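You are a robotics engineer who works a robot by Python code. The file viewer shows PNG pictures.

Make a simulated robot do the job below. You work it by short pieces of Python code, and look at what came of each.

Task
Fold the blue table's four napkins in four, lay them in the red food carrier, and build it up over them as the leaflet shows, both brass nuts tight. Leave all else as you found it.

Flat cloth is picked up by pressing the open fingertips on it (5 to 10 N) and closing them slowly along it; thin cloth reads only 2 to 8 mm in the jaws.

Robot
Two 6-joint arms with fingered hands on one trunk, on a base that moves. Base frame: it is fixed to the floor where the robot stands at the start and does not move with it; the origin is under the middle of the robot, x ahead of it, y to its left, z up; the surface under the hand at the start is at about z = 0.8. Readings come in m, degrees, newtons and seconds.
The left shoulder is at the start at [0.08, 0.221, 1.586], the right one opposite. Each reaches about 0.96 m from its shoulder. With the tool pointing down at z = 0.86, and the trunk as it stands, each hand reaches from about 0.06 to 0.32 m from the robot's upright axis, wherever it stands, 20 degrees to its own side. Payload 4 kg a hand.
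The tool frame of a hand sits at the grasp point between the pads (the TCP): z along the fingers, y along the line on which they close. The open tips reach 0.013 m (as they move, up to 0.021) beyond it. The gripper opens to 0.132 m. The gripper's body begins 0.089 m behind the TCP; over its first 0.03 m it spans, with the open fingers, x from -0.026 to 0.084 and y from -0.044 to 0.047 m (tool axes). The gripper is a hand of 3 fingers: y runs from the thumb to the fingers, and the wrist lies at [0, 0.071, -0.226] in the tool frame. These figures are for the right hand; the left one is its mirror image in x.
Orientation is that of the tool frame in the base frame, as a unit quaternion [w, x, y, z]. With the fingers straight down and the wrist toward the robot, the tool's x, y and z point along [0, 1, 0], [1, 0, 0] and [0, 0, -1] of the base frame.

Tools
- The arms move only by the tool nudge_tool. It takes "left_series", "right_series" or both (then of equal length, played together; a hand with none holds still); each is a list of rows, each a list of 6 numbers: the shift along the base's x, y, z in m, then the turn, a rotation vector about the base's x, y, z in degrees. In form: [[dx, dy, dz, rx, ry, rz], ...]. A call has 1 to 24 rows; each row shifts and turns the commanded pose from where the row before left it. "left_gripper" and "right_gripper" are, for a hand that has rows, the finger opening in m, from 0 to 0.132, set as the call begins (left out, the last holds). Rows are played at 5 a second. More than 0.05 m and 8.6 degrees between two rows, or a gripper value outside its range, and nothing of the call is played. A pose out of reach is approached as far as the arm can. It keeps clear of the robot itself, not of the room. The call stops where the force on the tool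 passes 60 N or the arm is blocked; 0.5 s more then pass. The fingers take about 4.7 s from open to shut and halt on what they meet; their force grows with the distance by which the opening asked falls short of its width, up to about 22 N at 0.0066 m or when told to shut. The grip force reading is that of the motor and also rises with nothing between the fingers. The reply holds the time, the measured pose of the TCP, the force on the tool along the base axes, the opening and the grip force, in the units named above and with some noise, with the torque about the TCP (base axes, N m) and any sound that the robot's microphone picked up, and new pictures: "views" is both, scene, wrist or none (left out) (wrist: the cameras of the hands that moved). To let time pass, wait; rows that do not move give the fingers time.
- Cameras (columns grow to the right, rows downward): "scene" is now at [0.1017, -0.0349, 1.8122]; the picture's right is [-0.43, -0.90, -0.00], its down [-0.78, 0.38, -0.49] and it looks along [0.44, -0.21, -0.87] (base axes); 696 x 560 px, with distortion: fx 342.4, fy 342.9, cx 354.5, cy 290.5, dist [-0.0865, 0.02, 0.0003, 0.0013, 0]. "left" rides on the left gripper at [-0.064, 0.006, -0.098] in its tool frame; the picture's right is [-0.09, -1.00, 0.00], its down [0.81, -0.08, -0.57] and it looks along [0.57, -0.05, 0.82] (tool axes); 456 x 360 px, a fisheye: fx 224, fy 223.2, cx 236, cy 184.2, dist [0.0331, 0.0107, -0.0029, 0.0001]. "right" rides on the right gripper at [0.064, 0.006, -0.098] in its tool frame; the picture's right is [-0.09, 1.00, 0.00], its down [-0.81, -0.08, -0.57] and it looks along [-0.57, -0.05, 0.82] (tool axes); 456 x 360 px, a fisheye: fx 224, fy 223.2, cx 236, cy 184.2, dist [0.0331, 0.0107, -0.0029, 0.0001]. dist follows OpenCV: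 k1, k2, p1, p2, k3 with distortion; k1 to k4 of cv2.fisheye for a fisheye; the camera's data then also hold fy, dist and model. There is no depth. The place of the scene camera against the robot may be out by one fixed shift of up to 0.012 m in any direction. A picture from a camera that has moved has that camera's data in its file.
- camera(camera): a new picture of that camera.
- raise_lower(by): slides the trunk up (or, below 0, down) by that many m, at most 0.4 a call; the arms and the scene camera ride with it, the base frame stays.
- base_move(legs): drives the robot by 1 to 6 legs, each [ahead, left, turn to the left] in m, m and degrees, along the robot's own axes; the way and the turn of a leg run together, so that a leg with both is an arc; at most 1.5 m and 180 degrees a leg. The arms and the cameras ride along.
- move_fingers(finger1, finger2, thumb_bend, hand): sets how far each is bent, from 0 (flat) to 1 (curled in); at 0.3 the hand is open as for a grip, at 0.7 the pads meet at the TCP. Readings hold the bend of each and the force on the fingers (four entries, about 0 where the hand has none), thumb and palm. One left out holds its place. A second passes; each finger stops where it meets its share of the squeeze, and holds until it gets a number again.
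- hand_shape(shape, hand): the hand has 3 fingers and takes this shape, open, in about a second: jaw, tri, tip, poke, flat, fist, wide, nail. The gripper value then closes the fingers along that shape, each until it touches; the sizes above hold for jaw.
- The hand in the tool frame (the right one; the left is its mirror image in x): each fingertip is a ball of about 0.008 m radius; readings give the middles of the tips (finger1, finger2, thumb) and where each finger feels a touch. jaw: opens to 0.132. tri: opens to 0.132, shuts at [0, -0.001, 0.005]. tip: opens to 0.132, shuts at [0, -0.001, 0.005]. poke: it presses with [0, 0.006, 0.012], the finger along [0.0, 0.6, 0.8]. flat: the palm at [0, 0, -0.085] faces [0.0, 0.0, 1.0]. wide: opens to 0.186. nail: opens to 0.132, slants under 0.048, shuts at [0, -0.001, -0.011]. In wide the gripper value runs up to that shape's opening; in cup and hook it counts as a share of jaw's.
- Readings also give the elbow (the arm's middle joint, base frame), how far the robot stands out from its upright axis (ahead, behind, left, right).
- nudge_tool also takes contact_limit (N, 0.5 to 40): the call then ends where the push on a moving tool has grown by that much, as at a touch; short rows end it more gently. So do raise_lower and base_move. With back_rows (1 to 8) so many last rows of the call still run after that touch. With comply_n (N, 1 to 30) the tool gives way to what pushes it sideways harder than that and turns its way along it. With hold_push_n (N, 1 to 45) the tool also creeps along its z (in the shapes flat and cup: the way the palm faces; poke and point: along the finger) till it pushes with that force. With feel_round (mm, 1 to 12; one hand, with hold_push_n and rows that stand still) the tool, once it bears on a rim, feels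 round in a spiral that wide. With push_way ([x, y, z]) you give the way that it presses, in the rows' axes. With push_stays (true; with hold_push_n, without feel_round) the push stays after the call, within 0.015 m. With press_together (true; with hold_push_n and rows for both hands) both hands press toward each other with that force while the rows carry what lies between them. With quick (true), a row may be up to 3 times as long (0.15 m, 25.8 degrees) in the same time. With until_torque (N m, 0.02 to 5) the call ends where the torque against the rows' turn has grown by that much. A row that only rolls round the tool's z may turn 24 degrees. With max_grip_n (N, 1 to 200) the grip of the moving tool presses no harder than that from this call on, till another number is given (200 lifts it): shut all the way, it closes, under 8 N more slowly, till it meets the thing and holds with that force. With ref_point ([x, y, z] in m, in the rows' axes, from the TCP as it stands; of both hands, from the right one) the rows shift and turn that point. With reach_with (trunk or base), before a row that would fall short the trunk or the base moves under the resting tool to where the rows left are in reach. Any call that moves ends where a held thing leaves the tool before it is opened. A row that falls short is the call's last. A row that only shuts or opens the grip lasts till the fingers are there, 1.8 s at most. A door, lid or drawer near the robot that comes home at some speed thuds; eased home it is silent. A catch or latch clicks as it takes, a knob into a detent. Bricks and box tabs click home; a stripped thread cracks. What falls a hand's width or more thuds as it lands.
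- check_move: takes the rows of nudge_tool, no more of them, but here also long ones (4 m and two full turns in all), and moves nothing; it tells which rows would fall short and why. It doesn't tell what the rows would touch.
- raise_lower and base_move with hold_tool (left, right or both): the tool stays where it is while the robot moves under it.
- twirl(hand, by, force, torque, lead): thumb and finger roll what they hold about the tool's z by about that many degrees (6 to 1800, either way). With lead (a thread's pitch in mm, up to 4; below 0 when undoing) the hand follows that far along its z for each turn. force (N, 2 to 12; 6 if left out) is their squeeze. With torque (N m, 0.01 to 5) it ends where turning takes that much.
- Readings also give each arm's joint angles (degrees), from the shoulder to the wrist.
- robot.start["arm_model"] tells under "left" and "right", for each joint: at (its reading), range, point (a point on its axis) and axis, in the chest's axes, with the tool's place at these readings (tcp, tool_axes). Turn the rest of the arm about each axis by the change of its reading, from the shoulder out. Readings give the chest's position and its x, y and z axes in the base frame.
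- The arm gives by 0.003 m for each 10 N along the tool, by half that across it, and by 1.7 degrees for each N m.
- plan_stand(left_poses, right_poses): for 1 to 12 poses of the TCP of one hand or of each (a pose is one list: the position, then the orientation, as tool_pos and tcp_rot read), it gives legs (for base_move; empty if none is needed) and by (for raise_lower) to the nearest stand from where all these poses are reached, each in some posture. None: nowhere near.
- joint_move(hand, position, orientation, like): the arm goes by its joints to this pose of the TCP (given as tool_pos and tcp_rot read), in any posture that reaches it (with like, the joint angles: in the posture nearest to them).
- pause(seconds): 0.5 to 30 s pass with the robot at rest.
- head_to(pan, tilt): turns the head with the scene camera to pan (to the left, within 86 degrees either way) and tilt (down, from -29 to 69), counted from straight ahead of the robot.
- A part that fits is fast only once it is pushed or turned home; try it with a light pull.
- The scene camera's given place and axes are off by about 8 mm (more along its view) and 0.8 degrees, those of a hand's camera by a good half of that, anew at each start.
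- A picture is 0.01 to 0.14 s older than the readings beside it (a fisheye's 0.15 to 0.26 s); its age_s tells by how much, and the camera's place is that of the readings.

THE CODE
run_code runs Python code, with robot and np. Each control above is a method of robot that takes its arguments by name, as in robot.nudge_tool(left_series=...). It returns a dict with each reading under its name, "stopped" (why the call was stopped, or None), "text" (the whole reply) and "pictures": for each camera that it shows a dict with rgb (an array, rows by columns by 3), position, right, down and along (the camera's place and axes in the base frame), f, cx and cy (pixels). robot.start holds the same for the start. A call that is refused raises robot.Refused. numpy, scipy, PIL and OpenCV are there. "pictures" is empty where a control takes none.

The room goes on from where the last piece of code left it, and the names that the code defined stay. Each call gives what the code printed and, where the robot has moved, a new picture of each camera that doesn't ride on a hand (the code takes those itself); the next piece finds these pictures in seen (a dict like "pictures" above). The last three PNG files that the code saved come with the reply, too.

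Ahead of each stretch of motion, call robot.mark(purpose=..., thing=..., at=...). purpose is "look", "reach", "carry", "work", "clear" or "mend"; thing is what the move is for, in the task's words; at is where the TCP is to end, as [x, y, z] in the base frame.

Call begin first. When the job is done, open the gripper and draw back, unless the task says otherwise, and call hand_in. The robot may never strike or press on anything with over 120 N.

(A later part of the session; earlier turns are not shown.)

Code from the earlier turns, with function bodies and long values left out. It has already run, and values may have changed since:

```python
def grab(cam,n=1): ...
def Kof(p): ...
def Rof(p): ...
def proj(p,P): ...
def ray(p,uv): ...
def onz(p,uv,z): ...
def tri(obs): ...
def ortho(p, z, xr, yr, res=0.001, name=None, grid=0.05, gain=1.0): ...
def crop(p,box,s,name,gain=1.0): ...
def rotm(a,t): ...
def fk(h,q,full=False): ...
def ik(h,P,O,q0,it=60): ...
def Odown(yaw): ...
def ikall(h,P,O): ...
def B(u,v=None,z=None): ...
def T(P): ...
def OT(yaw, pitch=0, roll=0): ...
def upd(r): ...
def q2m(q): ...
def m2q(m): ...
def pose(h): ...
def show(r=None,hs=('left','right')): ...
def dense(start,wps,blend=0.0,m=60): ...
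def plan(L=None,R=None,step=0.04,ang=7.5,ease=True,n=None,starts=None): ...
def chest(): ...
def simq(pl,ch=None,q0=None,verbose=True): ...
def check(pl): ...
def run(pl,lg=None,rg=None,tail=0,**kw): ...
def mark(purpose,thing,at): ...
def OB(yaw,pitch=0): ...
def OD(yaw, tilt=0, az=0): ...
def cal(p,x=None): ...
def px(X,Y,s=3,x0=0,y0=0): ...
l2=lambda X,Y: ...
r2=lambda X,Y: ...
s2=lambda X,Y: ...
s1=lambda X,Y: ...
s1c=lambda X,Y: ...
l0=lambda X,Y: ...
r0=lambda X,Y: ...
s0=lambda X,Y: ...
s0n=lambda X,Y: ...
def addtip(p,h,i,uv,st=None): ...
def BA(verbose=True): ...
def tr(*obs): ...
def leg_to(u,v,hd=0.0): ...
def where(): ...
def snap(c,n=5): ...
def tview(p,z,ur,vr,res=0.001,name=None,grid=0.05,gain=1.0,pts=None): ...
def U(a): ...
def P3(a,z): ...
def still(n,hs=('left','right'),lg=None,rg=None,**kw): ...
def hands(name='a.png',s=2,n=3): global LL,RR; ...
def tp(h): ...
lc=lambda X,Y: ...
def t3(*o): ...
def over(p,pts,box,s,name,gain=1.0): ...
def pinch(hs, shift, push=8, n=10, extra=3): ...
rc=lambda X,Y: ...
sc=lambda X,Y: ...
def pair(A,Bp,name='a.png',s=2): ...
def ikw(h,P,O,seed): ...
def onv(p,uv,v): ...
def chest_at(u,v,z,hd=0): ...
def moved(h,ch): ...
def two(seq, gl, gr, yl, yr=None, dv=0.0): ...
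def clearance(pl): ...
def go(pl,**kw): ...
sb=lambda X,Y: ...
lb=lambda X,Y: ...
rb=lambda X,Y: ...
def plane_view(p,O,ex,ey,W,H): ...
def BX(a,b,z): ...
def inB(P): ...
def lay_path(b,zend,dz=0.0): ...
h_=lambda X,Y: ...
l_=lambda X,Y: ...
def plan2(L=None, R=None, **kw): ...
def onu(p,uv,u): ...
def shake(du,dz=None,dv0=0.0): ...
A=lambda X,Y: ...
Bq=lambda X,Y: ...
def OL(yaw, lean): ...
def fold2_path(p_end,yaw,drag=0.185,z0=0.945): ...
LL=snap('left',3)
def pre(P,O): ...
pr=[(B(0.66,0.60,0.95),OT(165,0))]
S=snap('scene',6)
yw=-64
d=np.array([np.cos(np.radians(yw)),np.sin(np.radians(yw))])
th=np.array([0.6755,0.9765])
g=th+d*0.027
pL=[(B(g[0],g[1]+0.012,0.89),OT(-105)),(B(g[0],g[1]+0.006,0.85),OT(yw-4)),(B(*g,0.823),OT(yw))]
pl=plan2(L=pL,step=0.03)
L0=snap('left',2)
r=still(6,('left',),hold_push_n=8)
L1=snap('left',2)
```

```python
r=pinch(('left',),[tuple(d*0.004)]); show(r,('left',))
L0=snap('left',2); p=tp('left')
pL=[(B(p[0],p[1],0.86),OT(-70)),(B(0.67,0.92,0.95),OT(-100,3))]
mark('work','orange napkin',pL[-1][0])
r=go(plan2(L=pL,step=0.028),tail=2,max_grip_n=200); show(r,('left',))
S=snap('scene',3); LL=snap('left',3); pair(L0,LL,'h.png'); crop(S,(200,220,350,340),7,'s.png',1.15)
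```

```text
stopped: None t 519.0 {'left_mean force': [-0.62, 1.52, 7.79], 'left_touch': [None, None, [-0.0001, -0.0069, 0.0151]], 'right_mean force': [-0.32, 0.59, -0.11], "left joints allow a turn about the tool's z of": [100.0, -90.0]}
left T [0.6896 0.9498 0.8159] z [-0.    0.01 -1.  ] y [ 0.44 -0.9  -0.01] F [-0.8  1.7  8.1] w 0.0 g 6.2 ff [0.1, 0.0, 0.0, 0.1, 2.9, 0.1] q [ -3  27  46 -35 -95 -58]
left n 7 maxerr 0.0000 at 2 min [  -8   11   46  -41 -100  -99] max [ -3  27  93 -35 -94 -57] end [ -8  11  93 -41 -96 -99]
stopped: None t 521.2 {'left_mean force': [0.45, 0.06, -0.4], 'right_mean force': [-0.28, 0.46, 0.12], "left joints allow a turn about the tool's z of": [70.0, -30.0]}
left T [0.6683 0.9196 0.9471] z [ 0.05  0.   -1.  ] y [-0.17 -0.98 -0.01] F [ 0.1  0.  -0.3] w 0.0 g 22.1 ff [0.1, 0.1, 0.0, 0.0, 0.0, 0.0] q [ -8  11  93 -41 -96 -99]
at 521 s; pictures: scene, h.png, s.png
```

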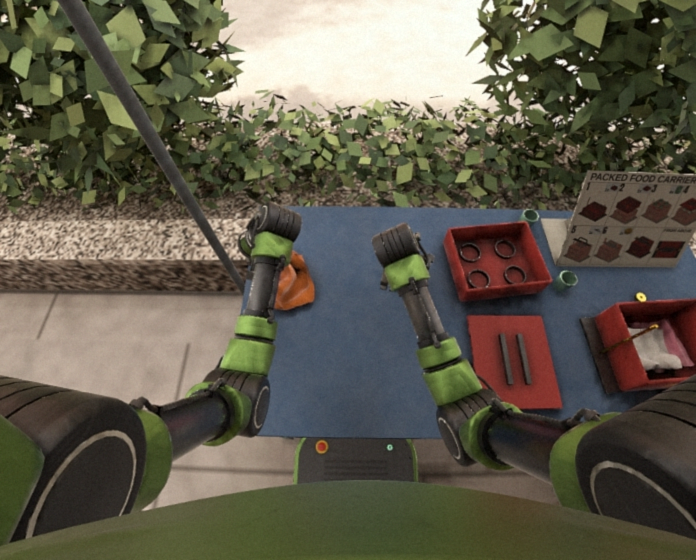

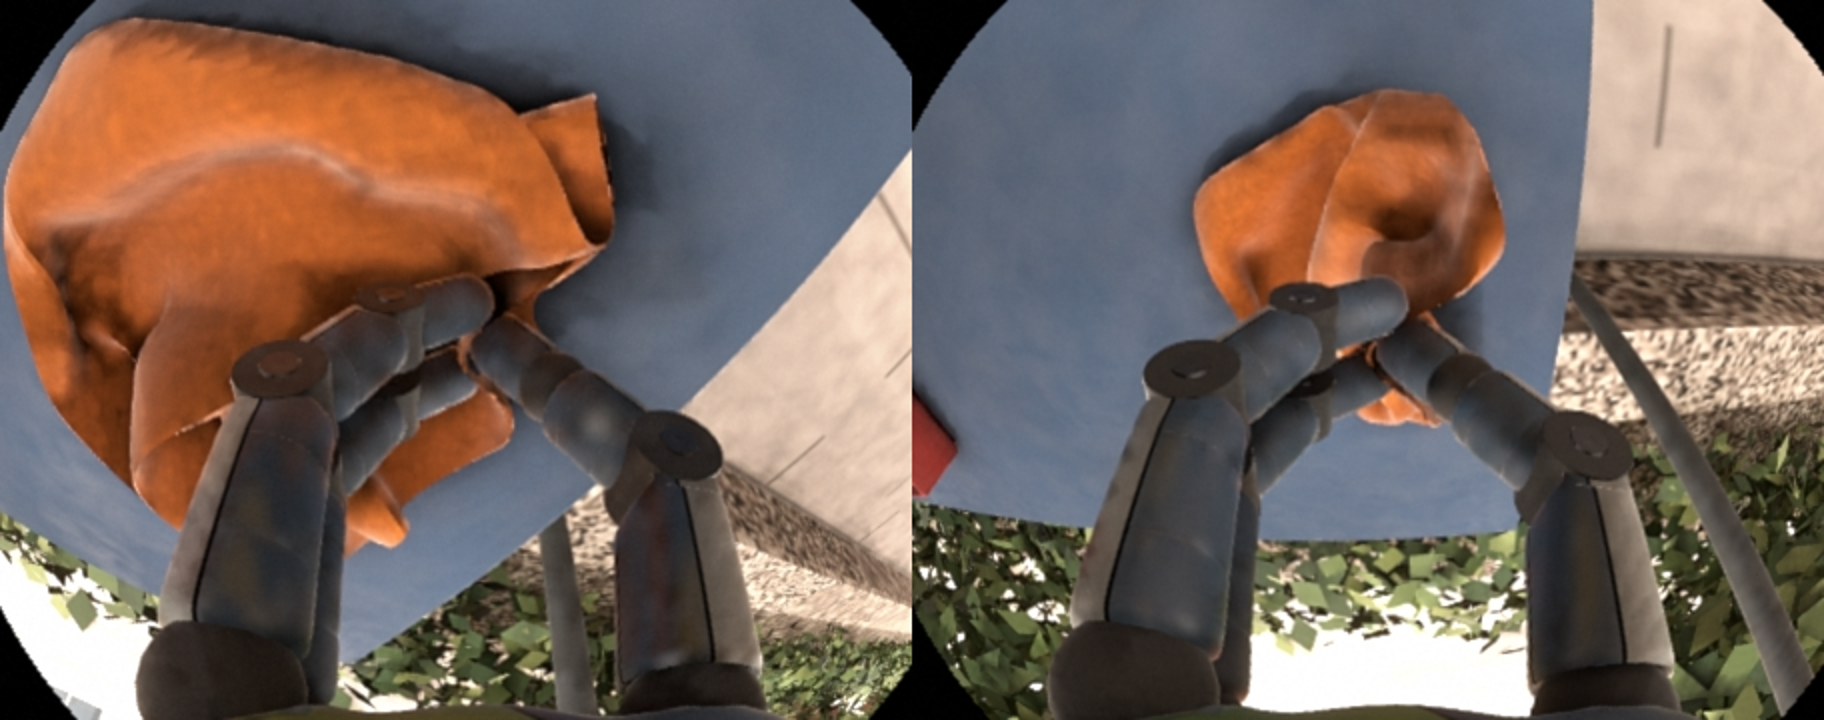

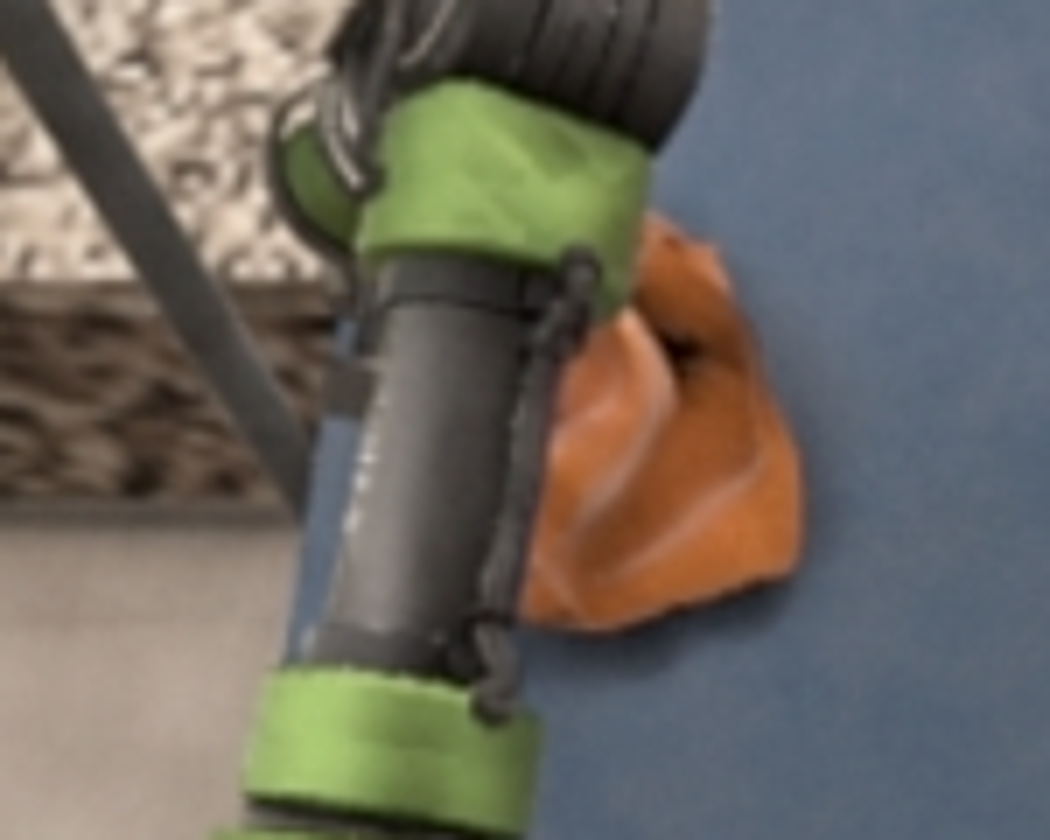

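```python
mark('work','orange napkin',B(0.68,0.74,1.20))
r=upd(robot.raise_lower(by=0.06)); where()
pL=[(B(0.67,0.86,1.10),OT(-130,12)),(B(0.69,0.76,1.20),OT(-165,28))]
pr=[(B(0.60,0.50,0.97),OT(160,0,25))]
pl=plan2(L=pL,R=pr,step=0.03); clearance(pl)
r=go(pl,tail=4); show(r,('left','right'))
S=snap('scene',3); hands('h.png',2,3); crop(S,(250,170,420,330),6,'s.png',1.25)
```

```text
base [0.1246 0.6821] hd 0.4 chest z 1.5522
min axis distance between arms 0.240
left n 11 maxerr 0.0000 at 0 min [ -27    5   92  -41  -96 -142] max [ -8  11 123 -37 -71 -99] end [ -27    6  123  -37  -71 -142]
right n 11 maxerr 0.0000 at 0 min [ -21   -7   99  -24  -72 -161] max [   7    6  106   13  -62 -143] end [   7   -7  105   13  -62 -161]
stopped: None t 526.0 {'left_mean force': [1.13, -1.21, -3.1], 'right_mean force': [-0.3, 0.28, -0.34], "left joints allow a turn about the tool's z of": [20.0, -70.0], "right joints allow a turn about the tool's z of": [90.0, 0.0]}
left T [0.6902 0.7589 1.2007] z [ 0.47 -0.   -0.88] y [-0.85 -0.26 -0.45] F [ 1.2 -0.9 -3.3] w 0.0 g 21.9 ff [0.1, 0.0, 0.0, 0.0, 0.0, 0.1] q [ -27    6  124  -36  -71 -142]
right T [0.6001 0.4993 0.971 ] z [ 0.    0.42 -0.91] y [-0.94  0.31  0.14] F [-0.3  0.3 -0.2] w 0.05 g 0.1 ff [0.1, 0.1, 0.0, 0.1, 0.1, 0.0] q [   7   -8  106   13  -62 -161]
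at 528 s; pictures: scene, h.png, s.png
```

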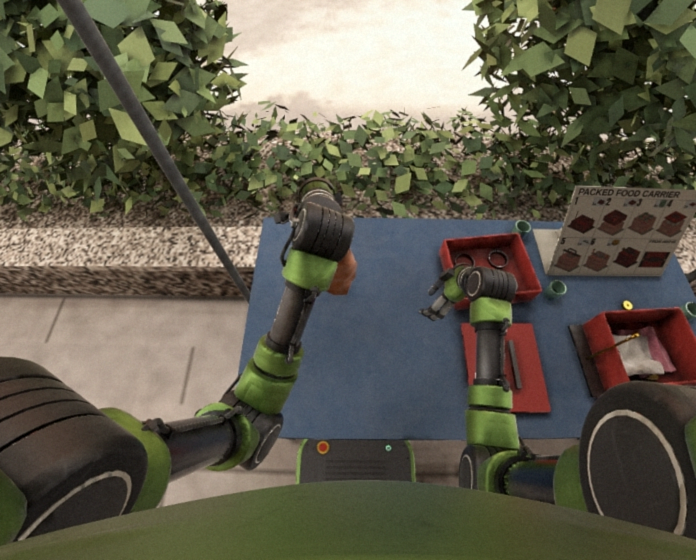

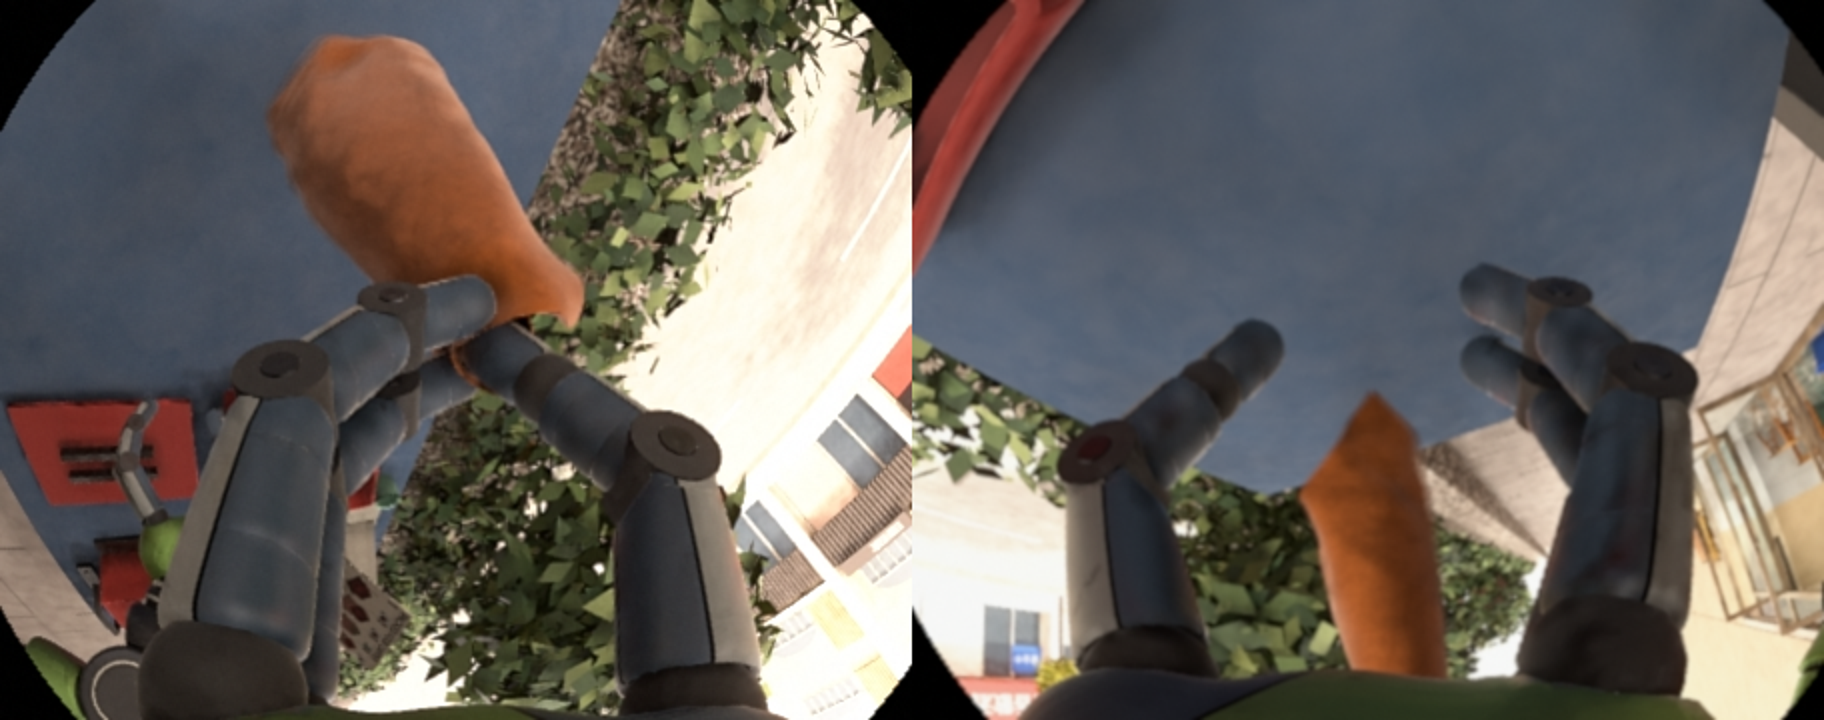

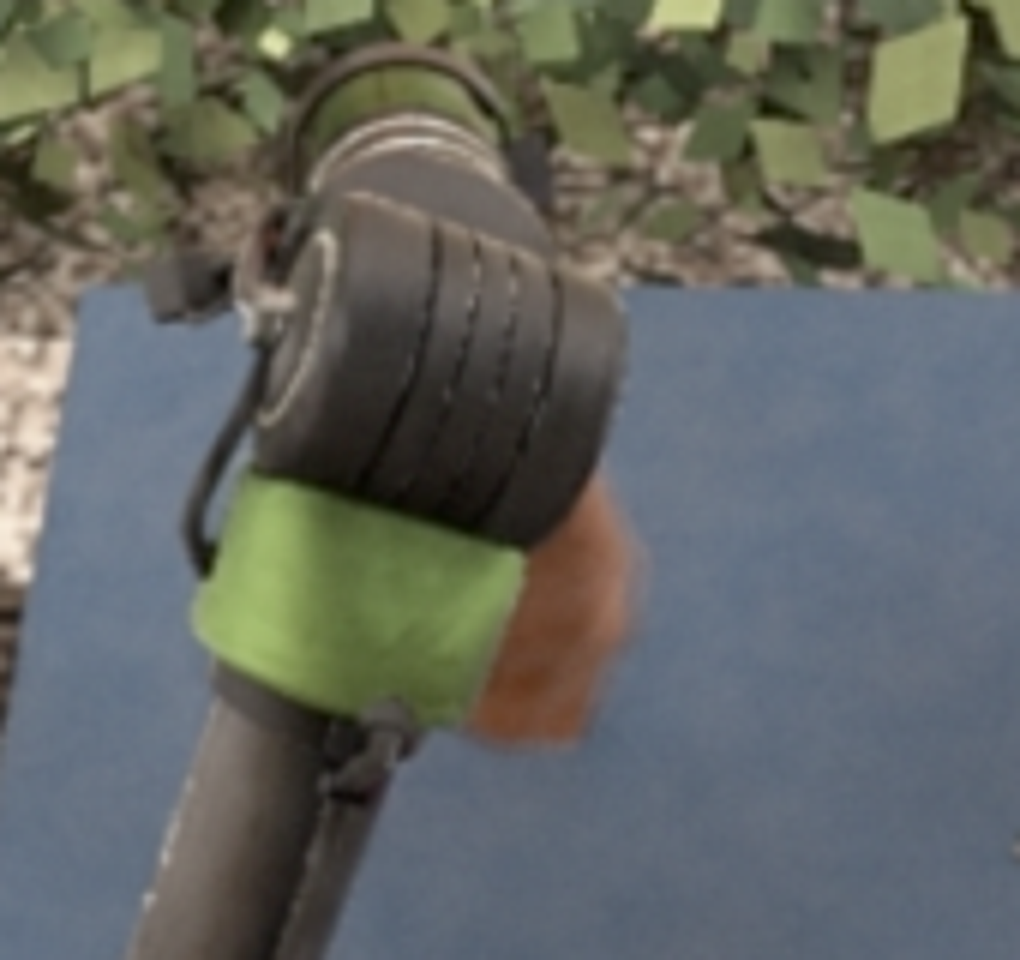

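```python
r=upd(robot.pause(seconds=1.0))
RR=snap('right',6); LL=snap('left',4); S=snap('scene',4)
crop(RR,(160,170,310,360),5,'r.png',1.4); crop(LL,(110,0,330,220),4,'l.png',1.1)
for uv in ((230.5,196.5),(195,246),(252,219)):
    print(uv,[onv(RR,uv,v).round(3).tolist()[0] for v in (0.72,0.76,0.80)])
```

```text
(230.5, 196.5) [[0.676, 0.72, 0.856], [0.689, 0.76, 0.833], [0.703, 0.8, 0.81]]
(195, 246) [[0.755, 0.72, 0.924], [0.778, 0.76, 0.909], [0.802, 0.8, 0.895]]
(252, 219) [[0.648, 0.72, 0.908], [0.658, 0.76, 0.891], [0.668, 0.8, 0.875]]
at 530 s; pictures: scene, r.png, l.png
```

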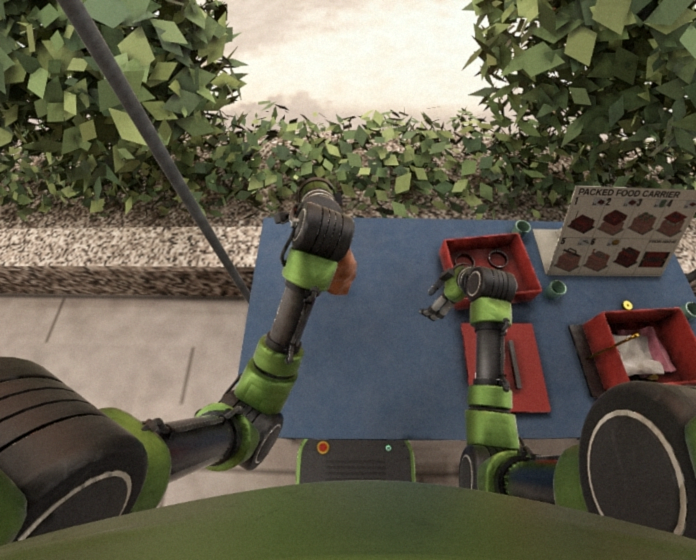

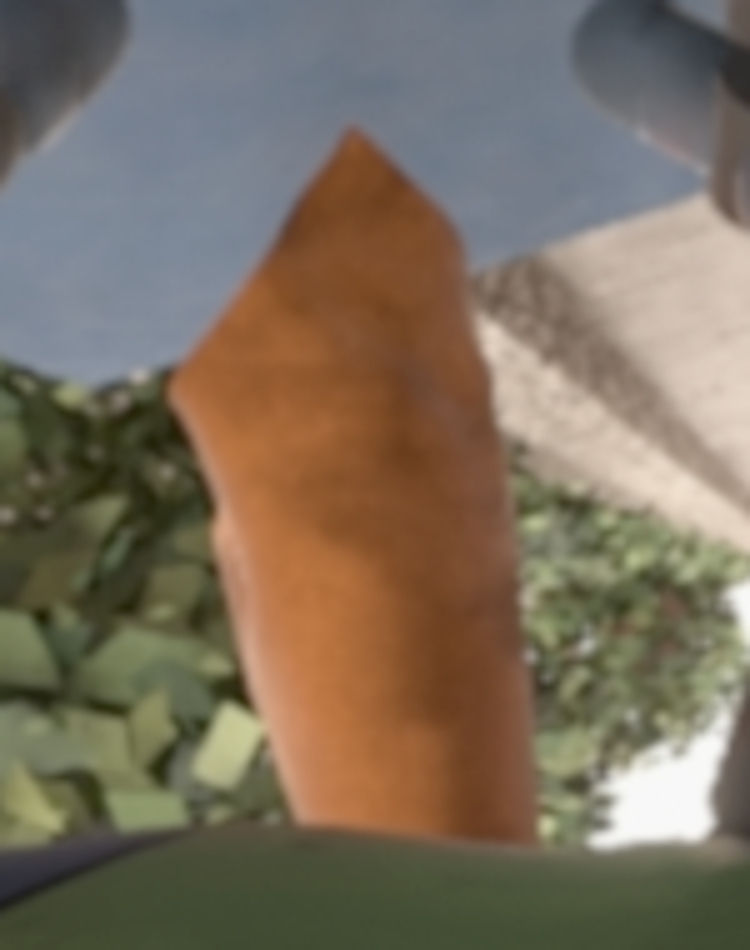

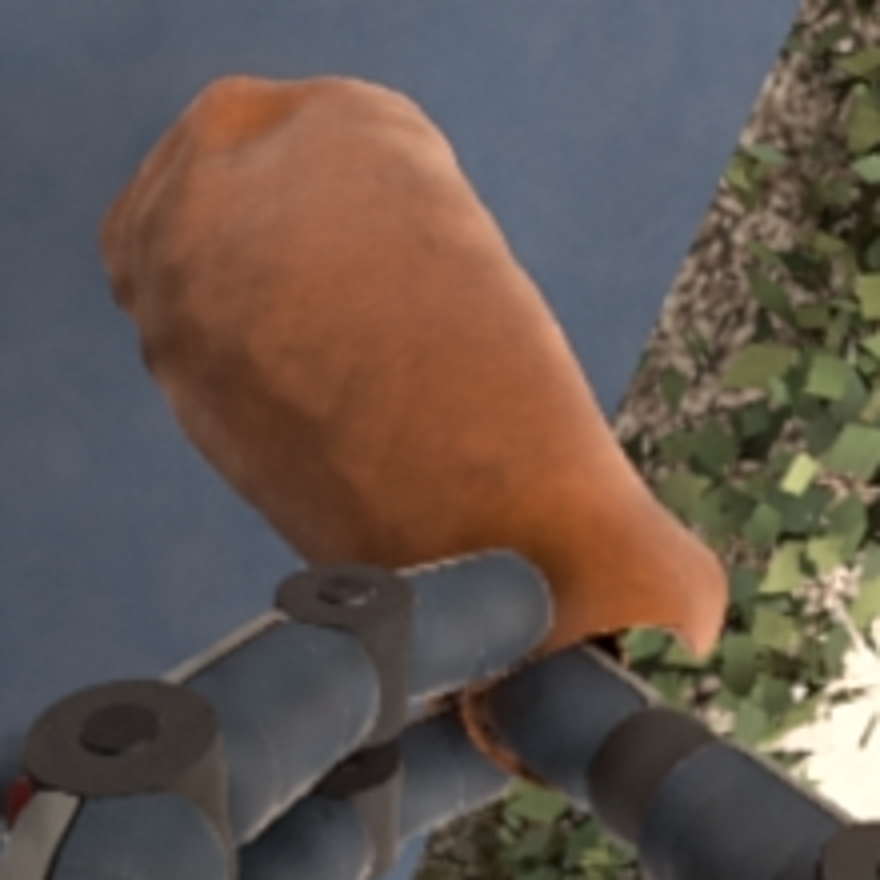

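```python
pL=[(B(0.76,0.72,1.185),OT(-168,26)),(B(0.73,0.72,1.14),OT(-170,24)),(B(0.65,0.735,1.06),OT(-170,22)),(B(0.55,0.755,0.965),OT(-170,18)),(B(0.465,0.775,0.88),OT(-170,15))]
mark('work','orange napkin',pL[-1][0])
pl=plan2(L=pL,step=0.03); clearance(pl)
r=go(pl,tail=2); show(r,('left',))
S=snap('scene',6); hands('h.png',2,3); tview(S,0.81,(0.42,0.90),(0.50,0.95),0.0005,'t.png',0.05,1.15)
```

```text
min axis distance between arms 0.265
left n 19 maxerr 0.0002 at 1 min [ -46  -25  102  -56  -71 -143] max [-27  15 123 -35 -53 -97] end [-46 -25 102 -56 -53 -97]
stopped: None t 534.7 {'left_mean force': [0.94, -0.86, -1.55], 'right_mean force': [0.05, 0.69, -0.29], "left joints allow a turn about the tool's z of": [30.0, -300.0]}
left T [0.4651 0.7758 0.8813] z [ 0.26 -0.   -0.96] y [-0.95 -0.17 -0.26] F [ 1.5 -0.9 -1.7] w 0.0 g 22.2 ff [0.0, 0.0, 0.1, 0.1, 0.0, 0.0] q [-46 -25 102 -56 -53 -97]
at 535 s; pictures: scene, h.png, t.png
```

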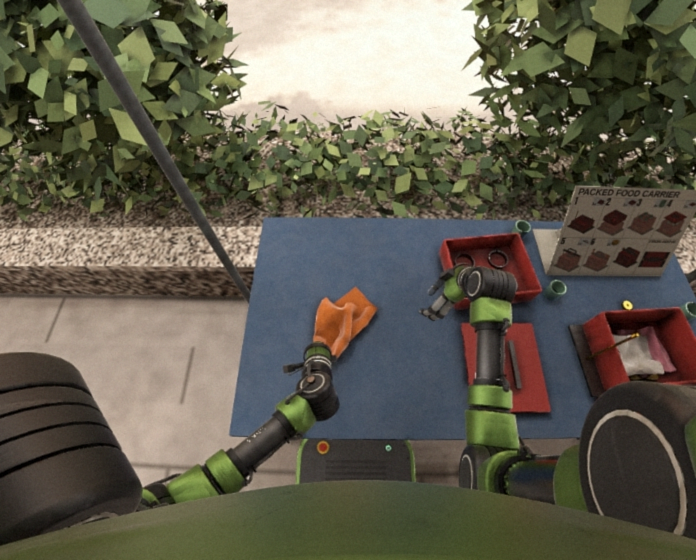

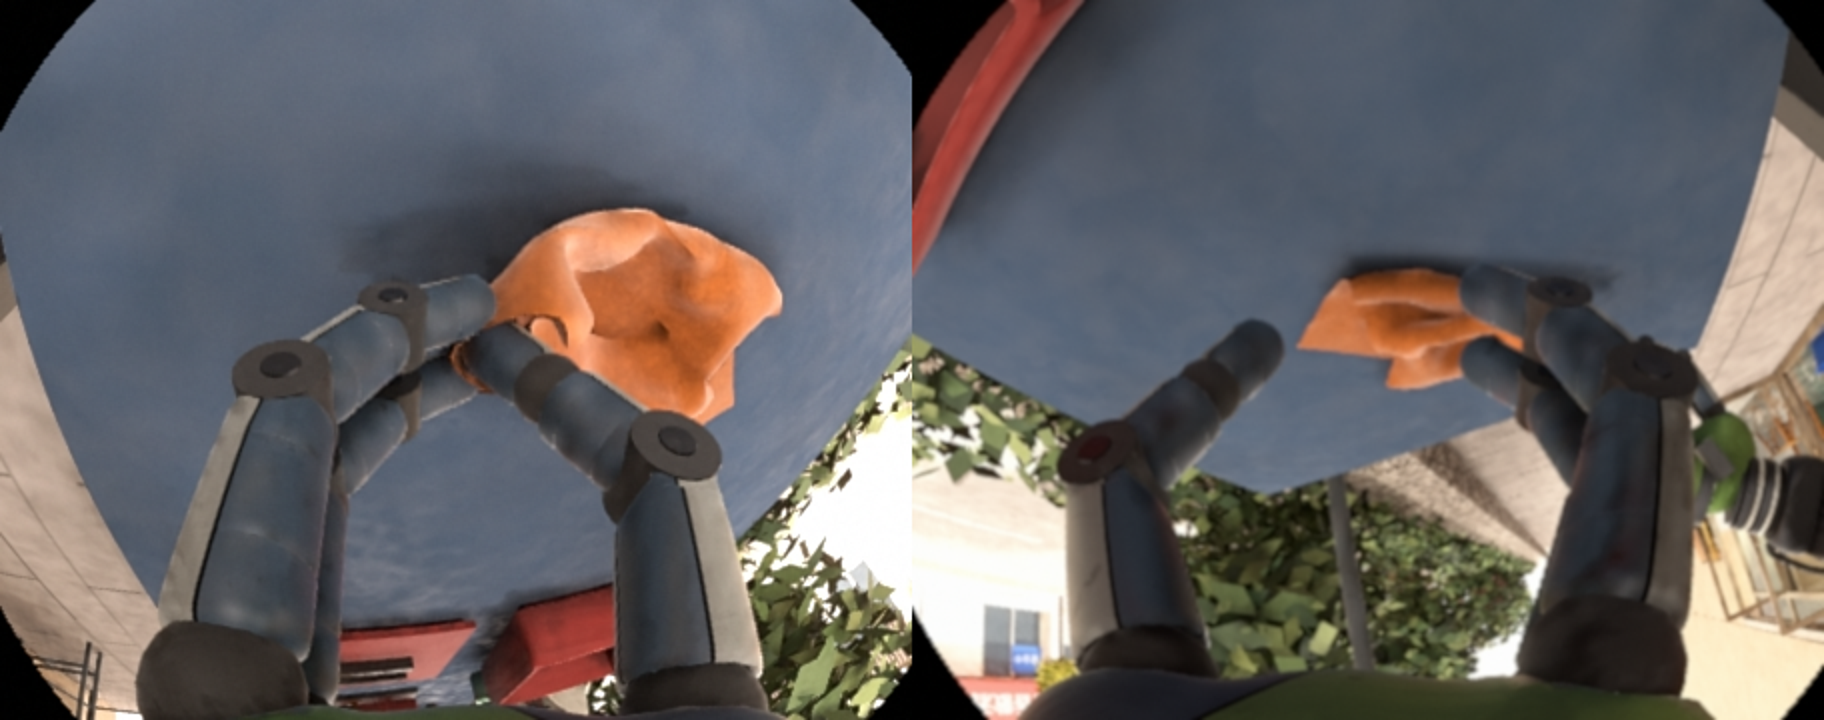

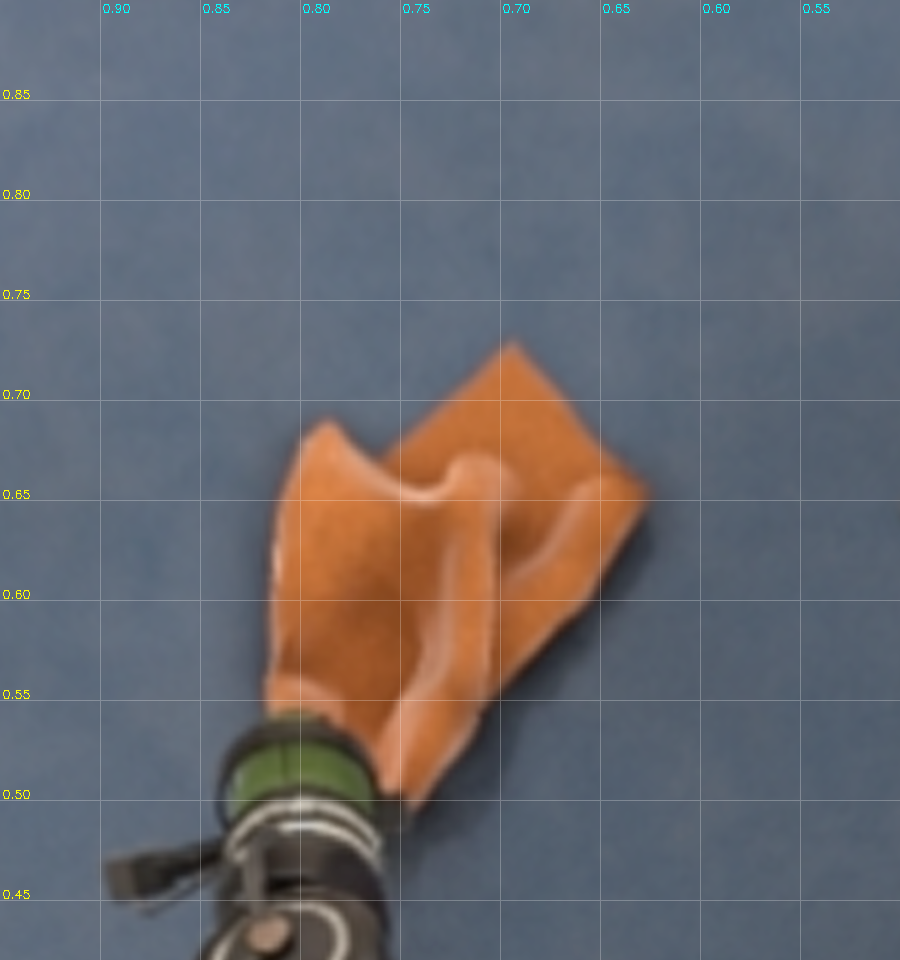

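```python
S=snap('scene',12); LL=snap('left',8); RR=snap('right',8)
crop(S,(300,275,390,370),11,'s.png',1.15); crop(LL,(230,90,410,230),6,'l.png',1.0); crop(RR,(180,120,320,210),8,'r.png',1.2)
```

```text
at 535 s; pictures: s.png, l.png, r.png
```

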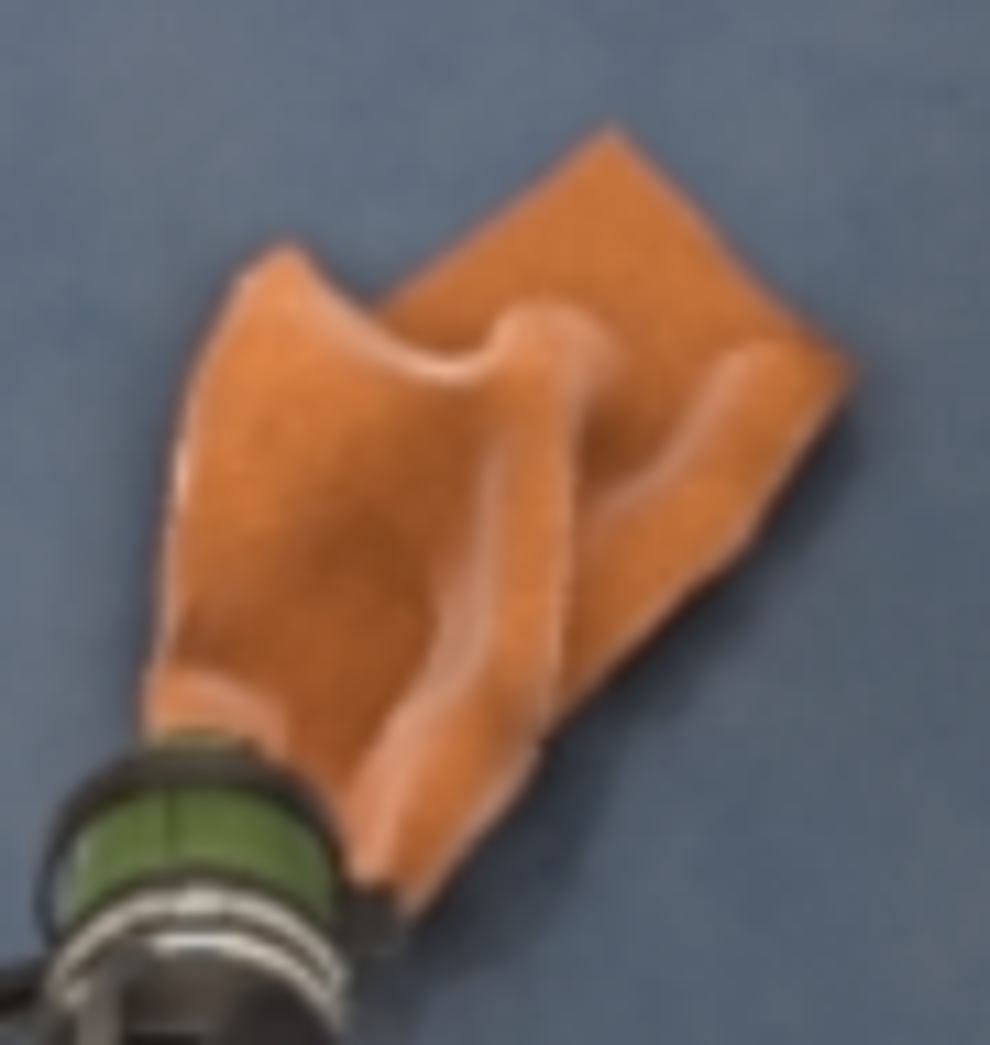

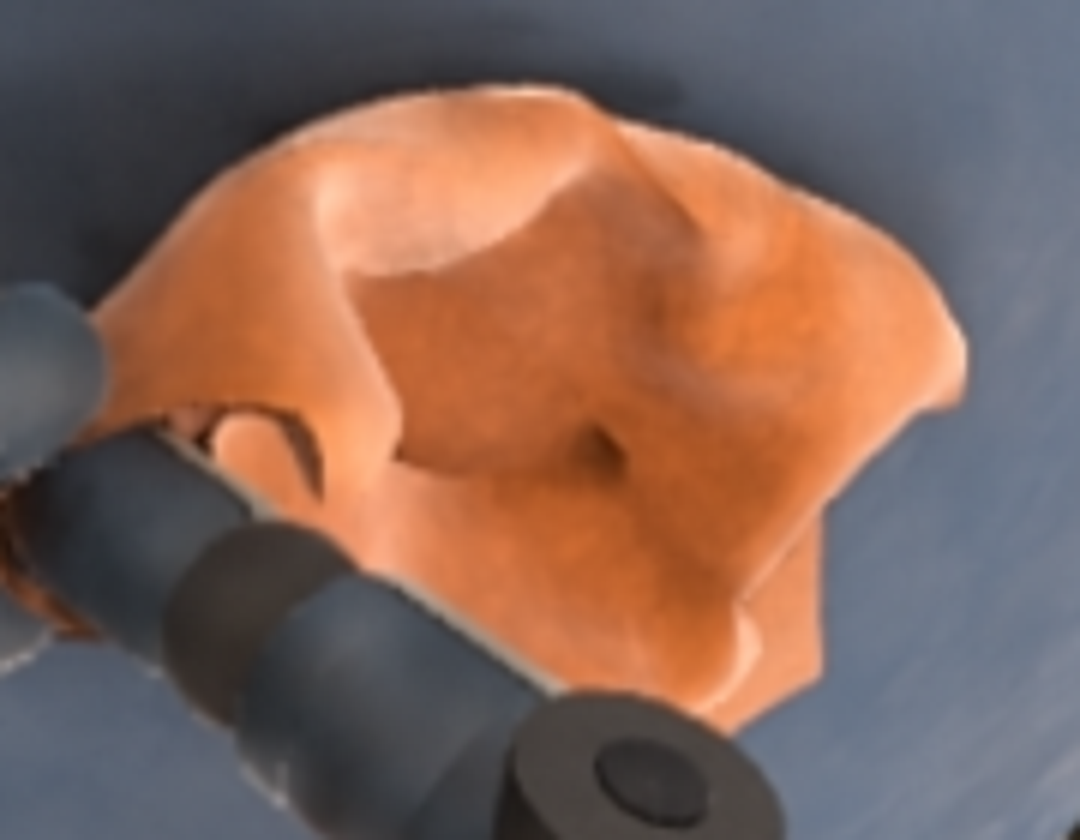

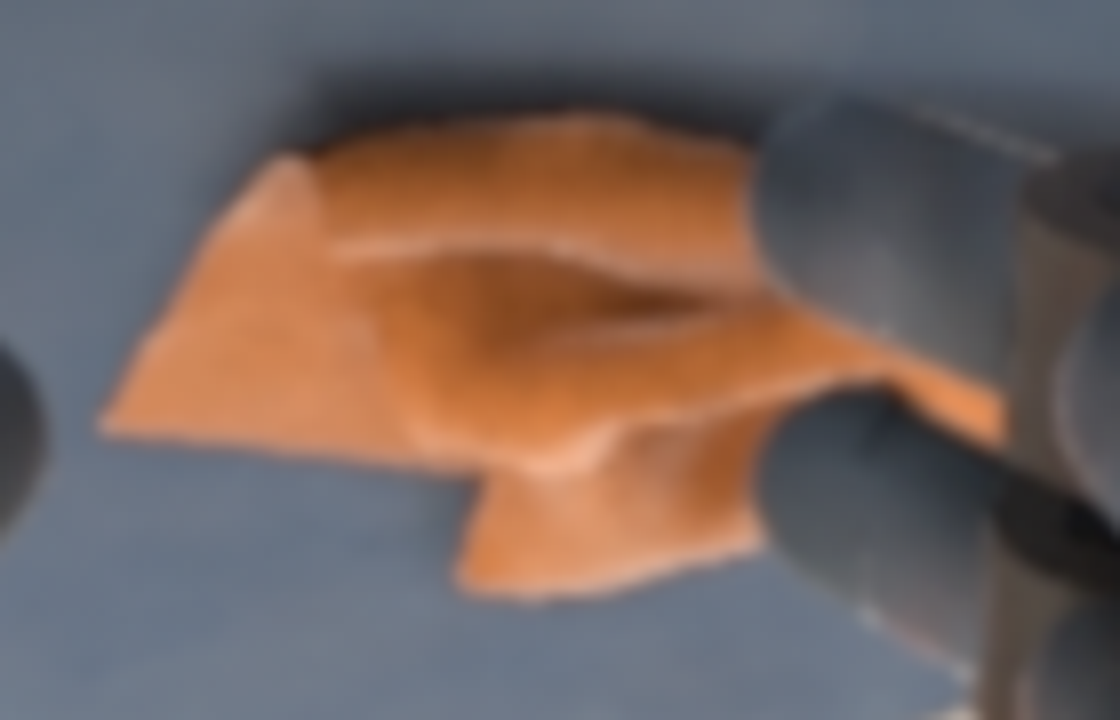

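```python
sA=lambda X,Y:(S,px(X,Y,11,300,275)); lA=lambda X,Y:(LL,px(X,Y,6,230,90)); rA=lambda X,Y:(RR,px(X,Y,8,180,120))
print('tip S+R',t3(sA(288,243),rA(458,583)))
print('tip all',t3(sA(288,243),rA(458,583),lA(965,402)))
print('tip all2',t3(sA(255,268),rA(480,598),lA(965,350)))
print('K3',t3(sA(612,122),rA(100,432),lA(822,675)))
print('valley',t3(sA(445,380),lA(745,595)))
print('ridge',t3(sA(545,305),rA(540,472),lA(755,650)))
print('left edge',t3(sA(185,420),lA(800,195)))
print('right fold',t3(sA(855,372),rA(290,155)))
```

```text
tip S+R (array([0.6848, 0.785 , 0.816 ]), [0.0025, 0.0025])
tip all (array([0.6842, 0.7836, 0.8176]), [0.0026, 0.0027, 0.001])
tip all2 (array([0.6796, 0.7935, 0.8156]), [0.0006, 0.001, 0.0014])
K3 (array([0.7325, 0.6928, 0.8007]), [0.0032, 0.0022, 0.0015])
valley (array([0.6392, 0.7366, 0.8272]), [0.0025, 0.0025])
ridge (array([0.6493, 0.7181, 0.8336]), [0.0127, 0.0094, 0.0066])
left edge (array([0.6421, 0.8096, 0.7884]), [0.0051, 0.0051])
right fold (array([0.6501, 0.6248, 0.8133]), [0.0011, 0.0011])
at 535 s; pictures: none, as the robot has not moved
```

```python
pr=[(B(0.66,0.60,0.94),OT(165,0,10)),(B(0.70,0.715,0.885),OT(170,0,0))]
mark('reach','orange napkin',pr[-1][0])
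pl=plan2(R=pr,step=0.03); clearance(pl)
r=go(pl,tail=2,rg=0.07); show(r,('right',))
RR=snap('right',8); crop(RR,(110,90,400,340),4,'r.png',1.1)
```

```text
min axis distance between arms 0.211
right n 10 maxerr 0.0000 at 9 min [ -31   -7   56  -33  -62 -161] max [   7   22  105   13  -51 -124] end [ -31   22   56  -33  -51 -124]
stopped: None t 538.0 {'left_mean force': [1.4, -1.28, -1.34], 'right_mean force': [-0.04, 0.54, -0.24], "right joints allow a turn about the tool's z of": [60.0, -30.0]}
right T [0.7005 0.7145 0.884 ] z [-0.  0. -1.] y [-0.98  0.18  0.  ] F [-0.3  0.3 -0.6] w 0.0691 g 0.0 ff [0.0, 0.0, 0.0, 0.0, 0.0, 0.0] q [ -31   22   56  -33  -51 -123]
at 538 s; pictures: scene, r.png
```

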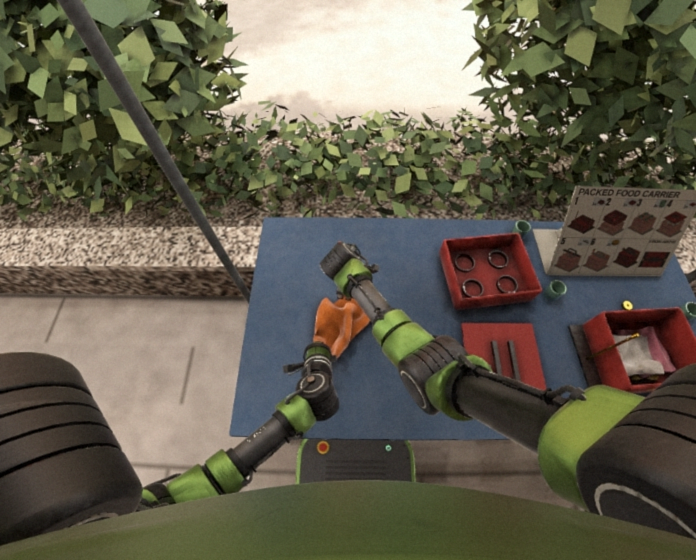

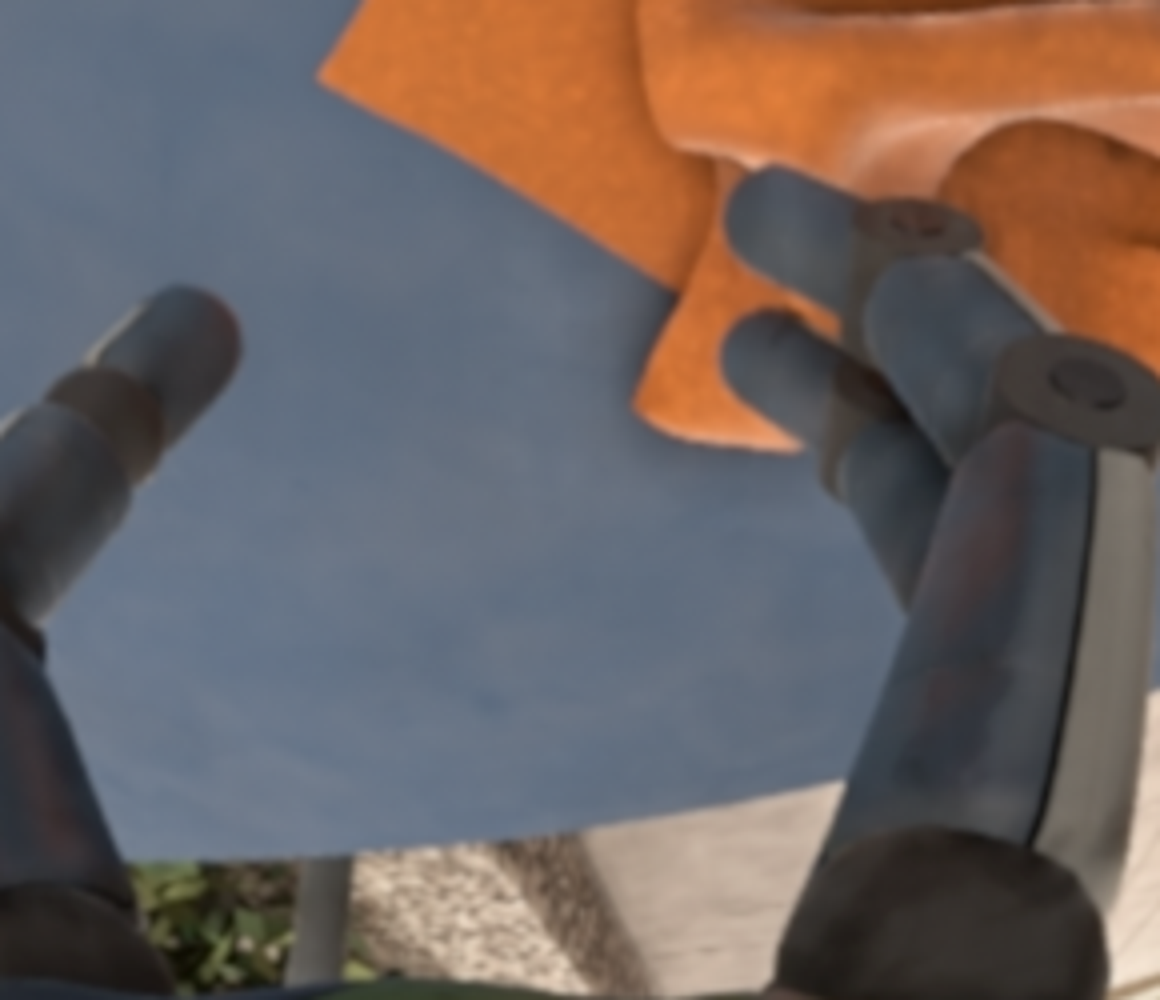

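```python
import inspect
where()
hands('h.png',2,3)
S=snap('scene',3)
crop(S,(150,100,550,450),3,'s.png')
```

```text
base [0.1245 0.6822] hd 0.4 chest z 1.5519
at 538 s; pictures: h.png, s.png
```

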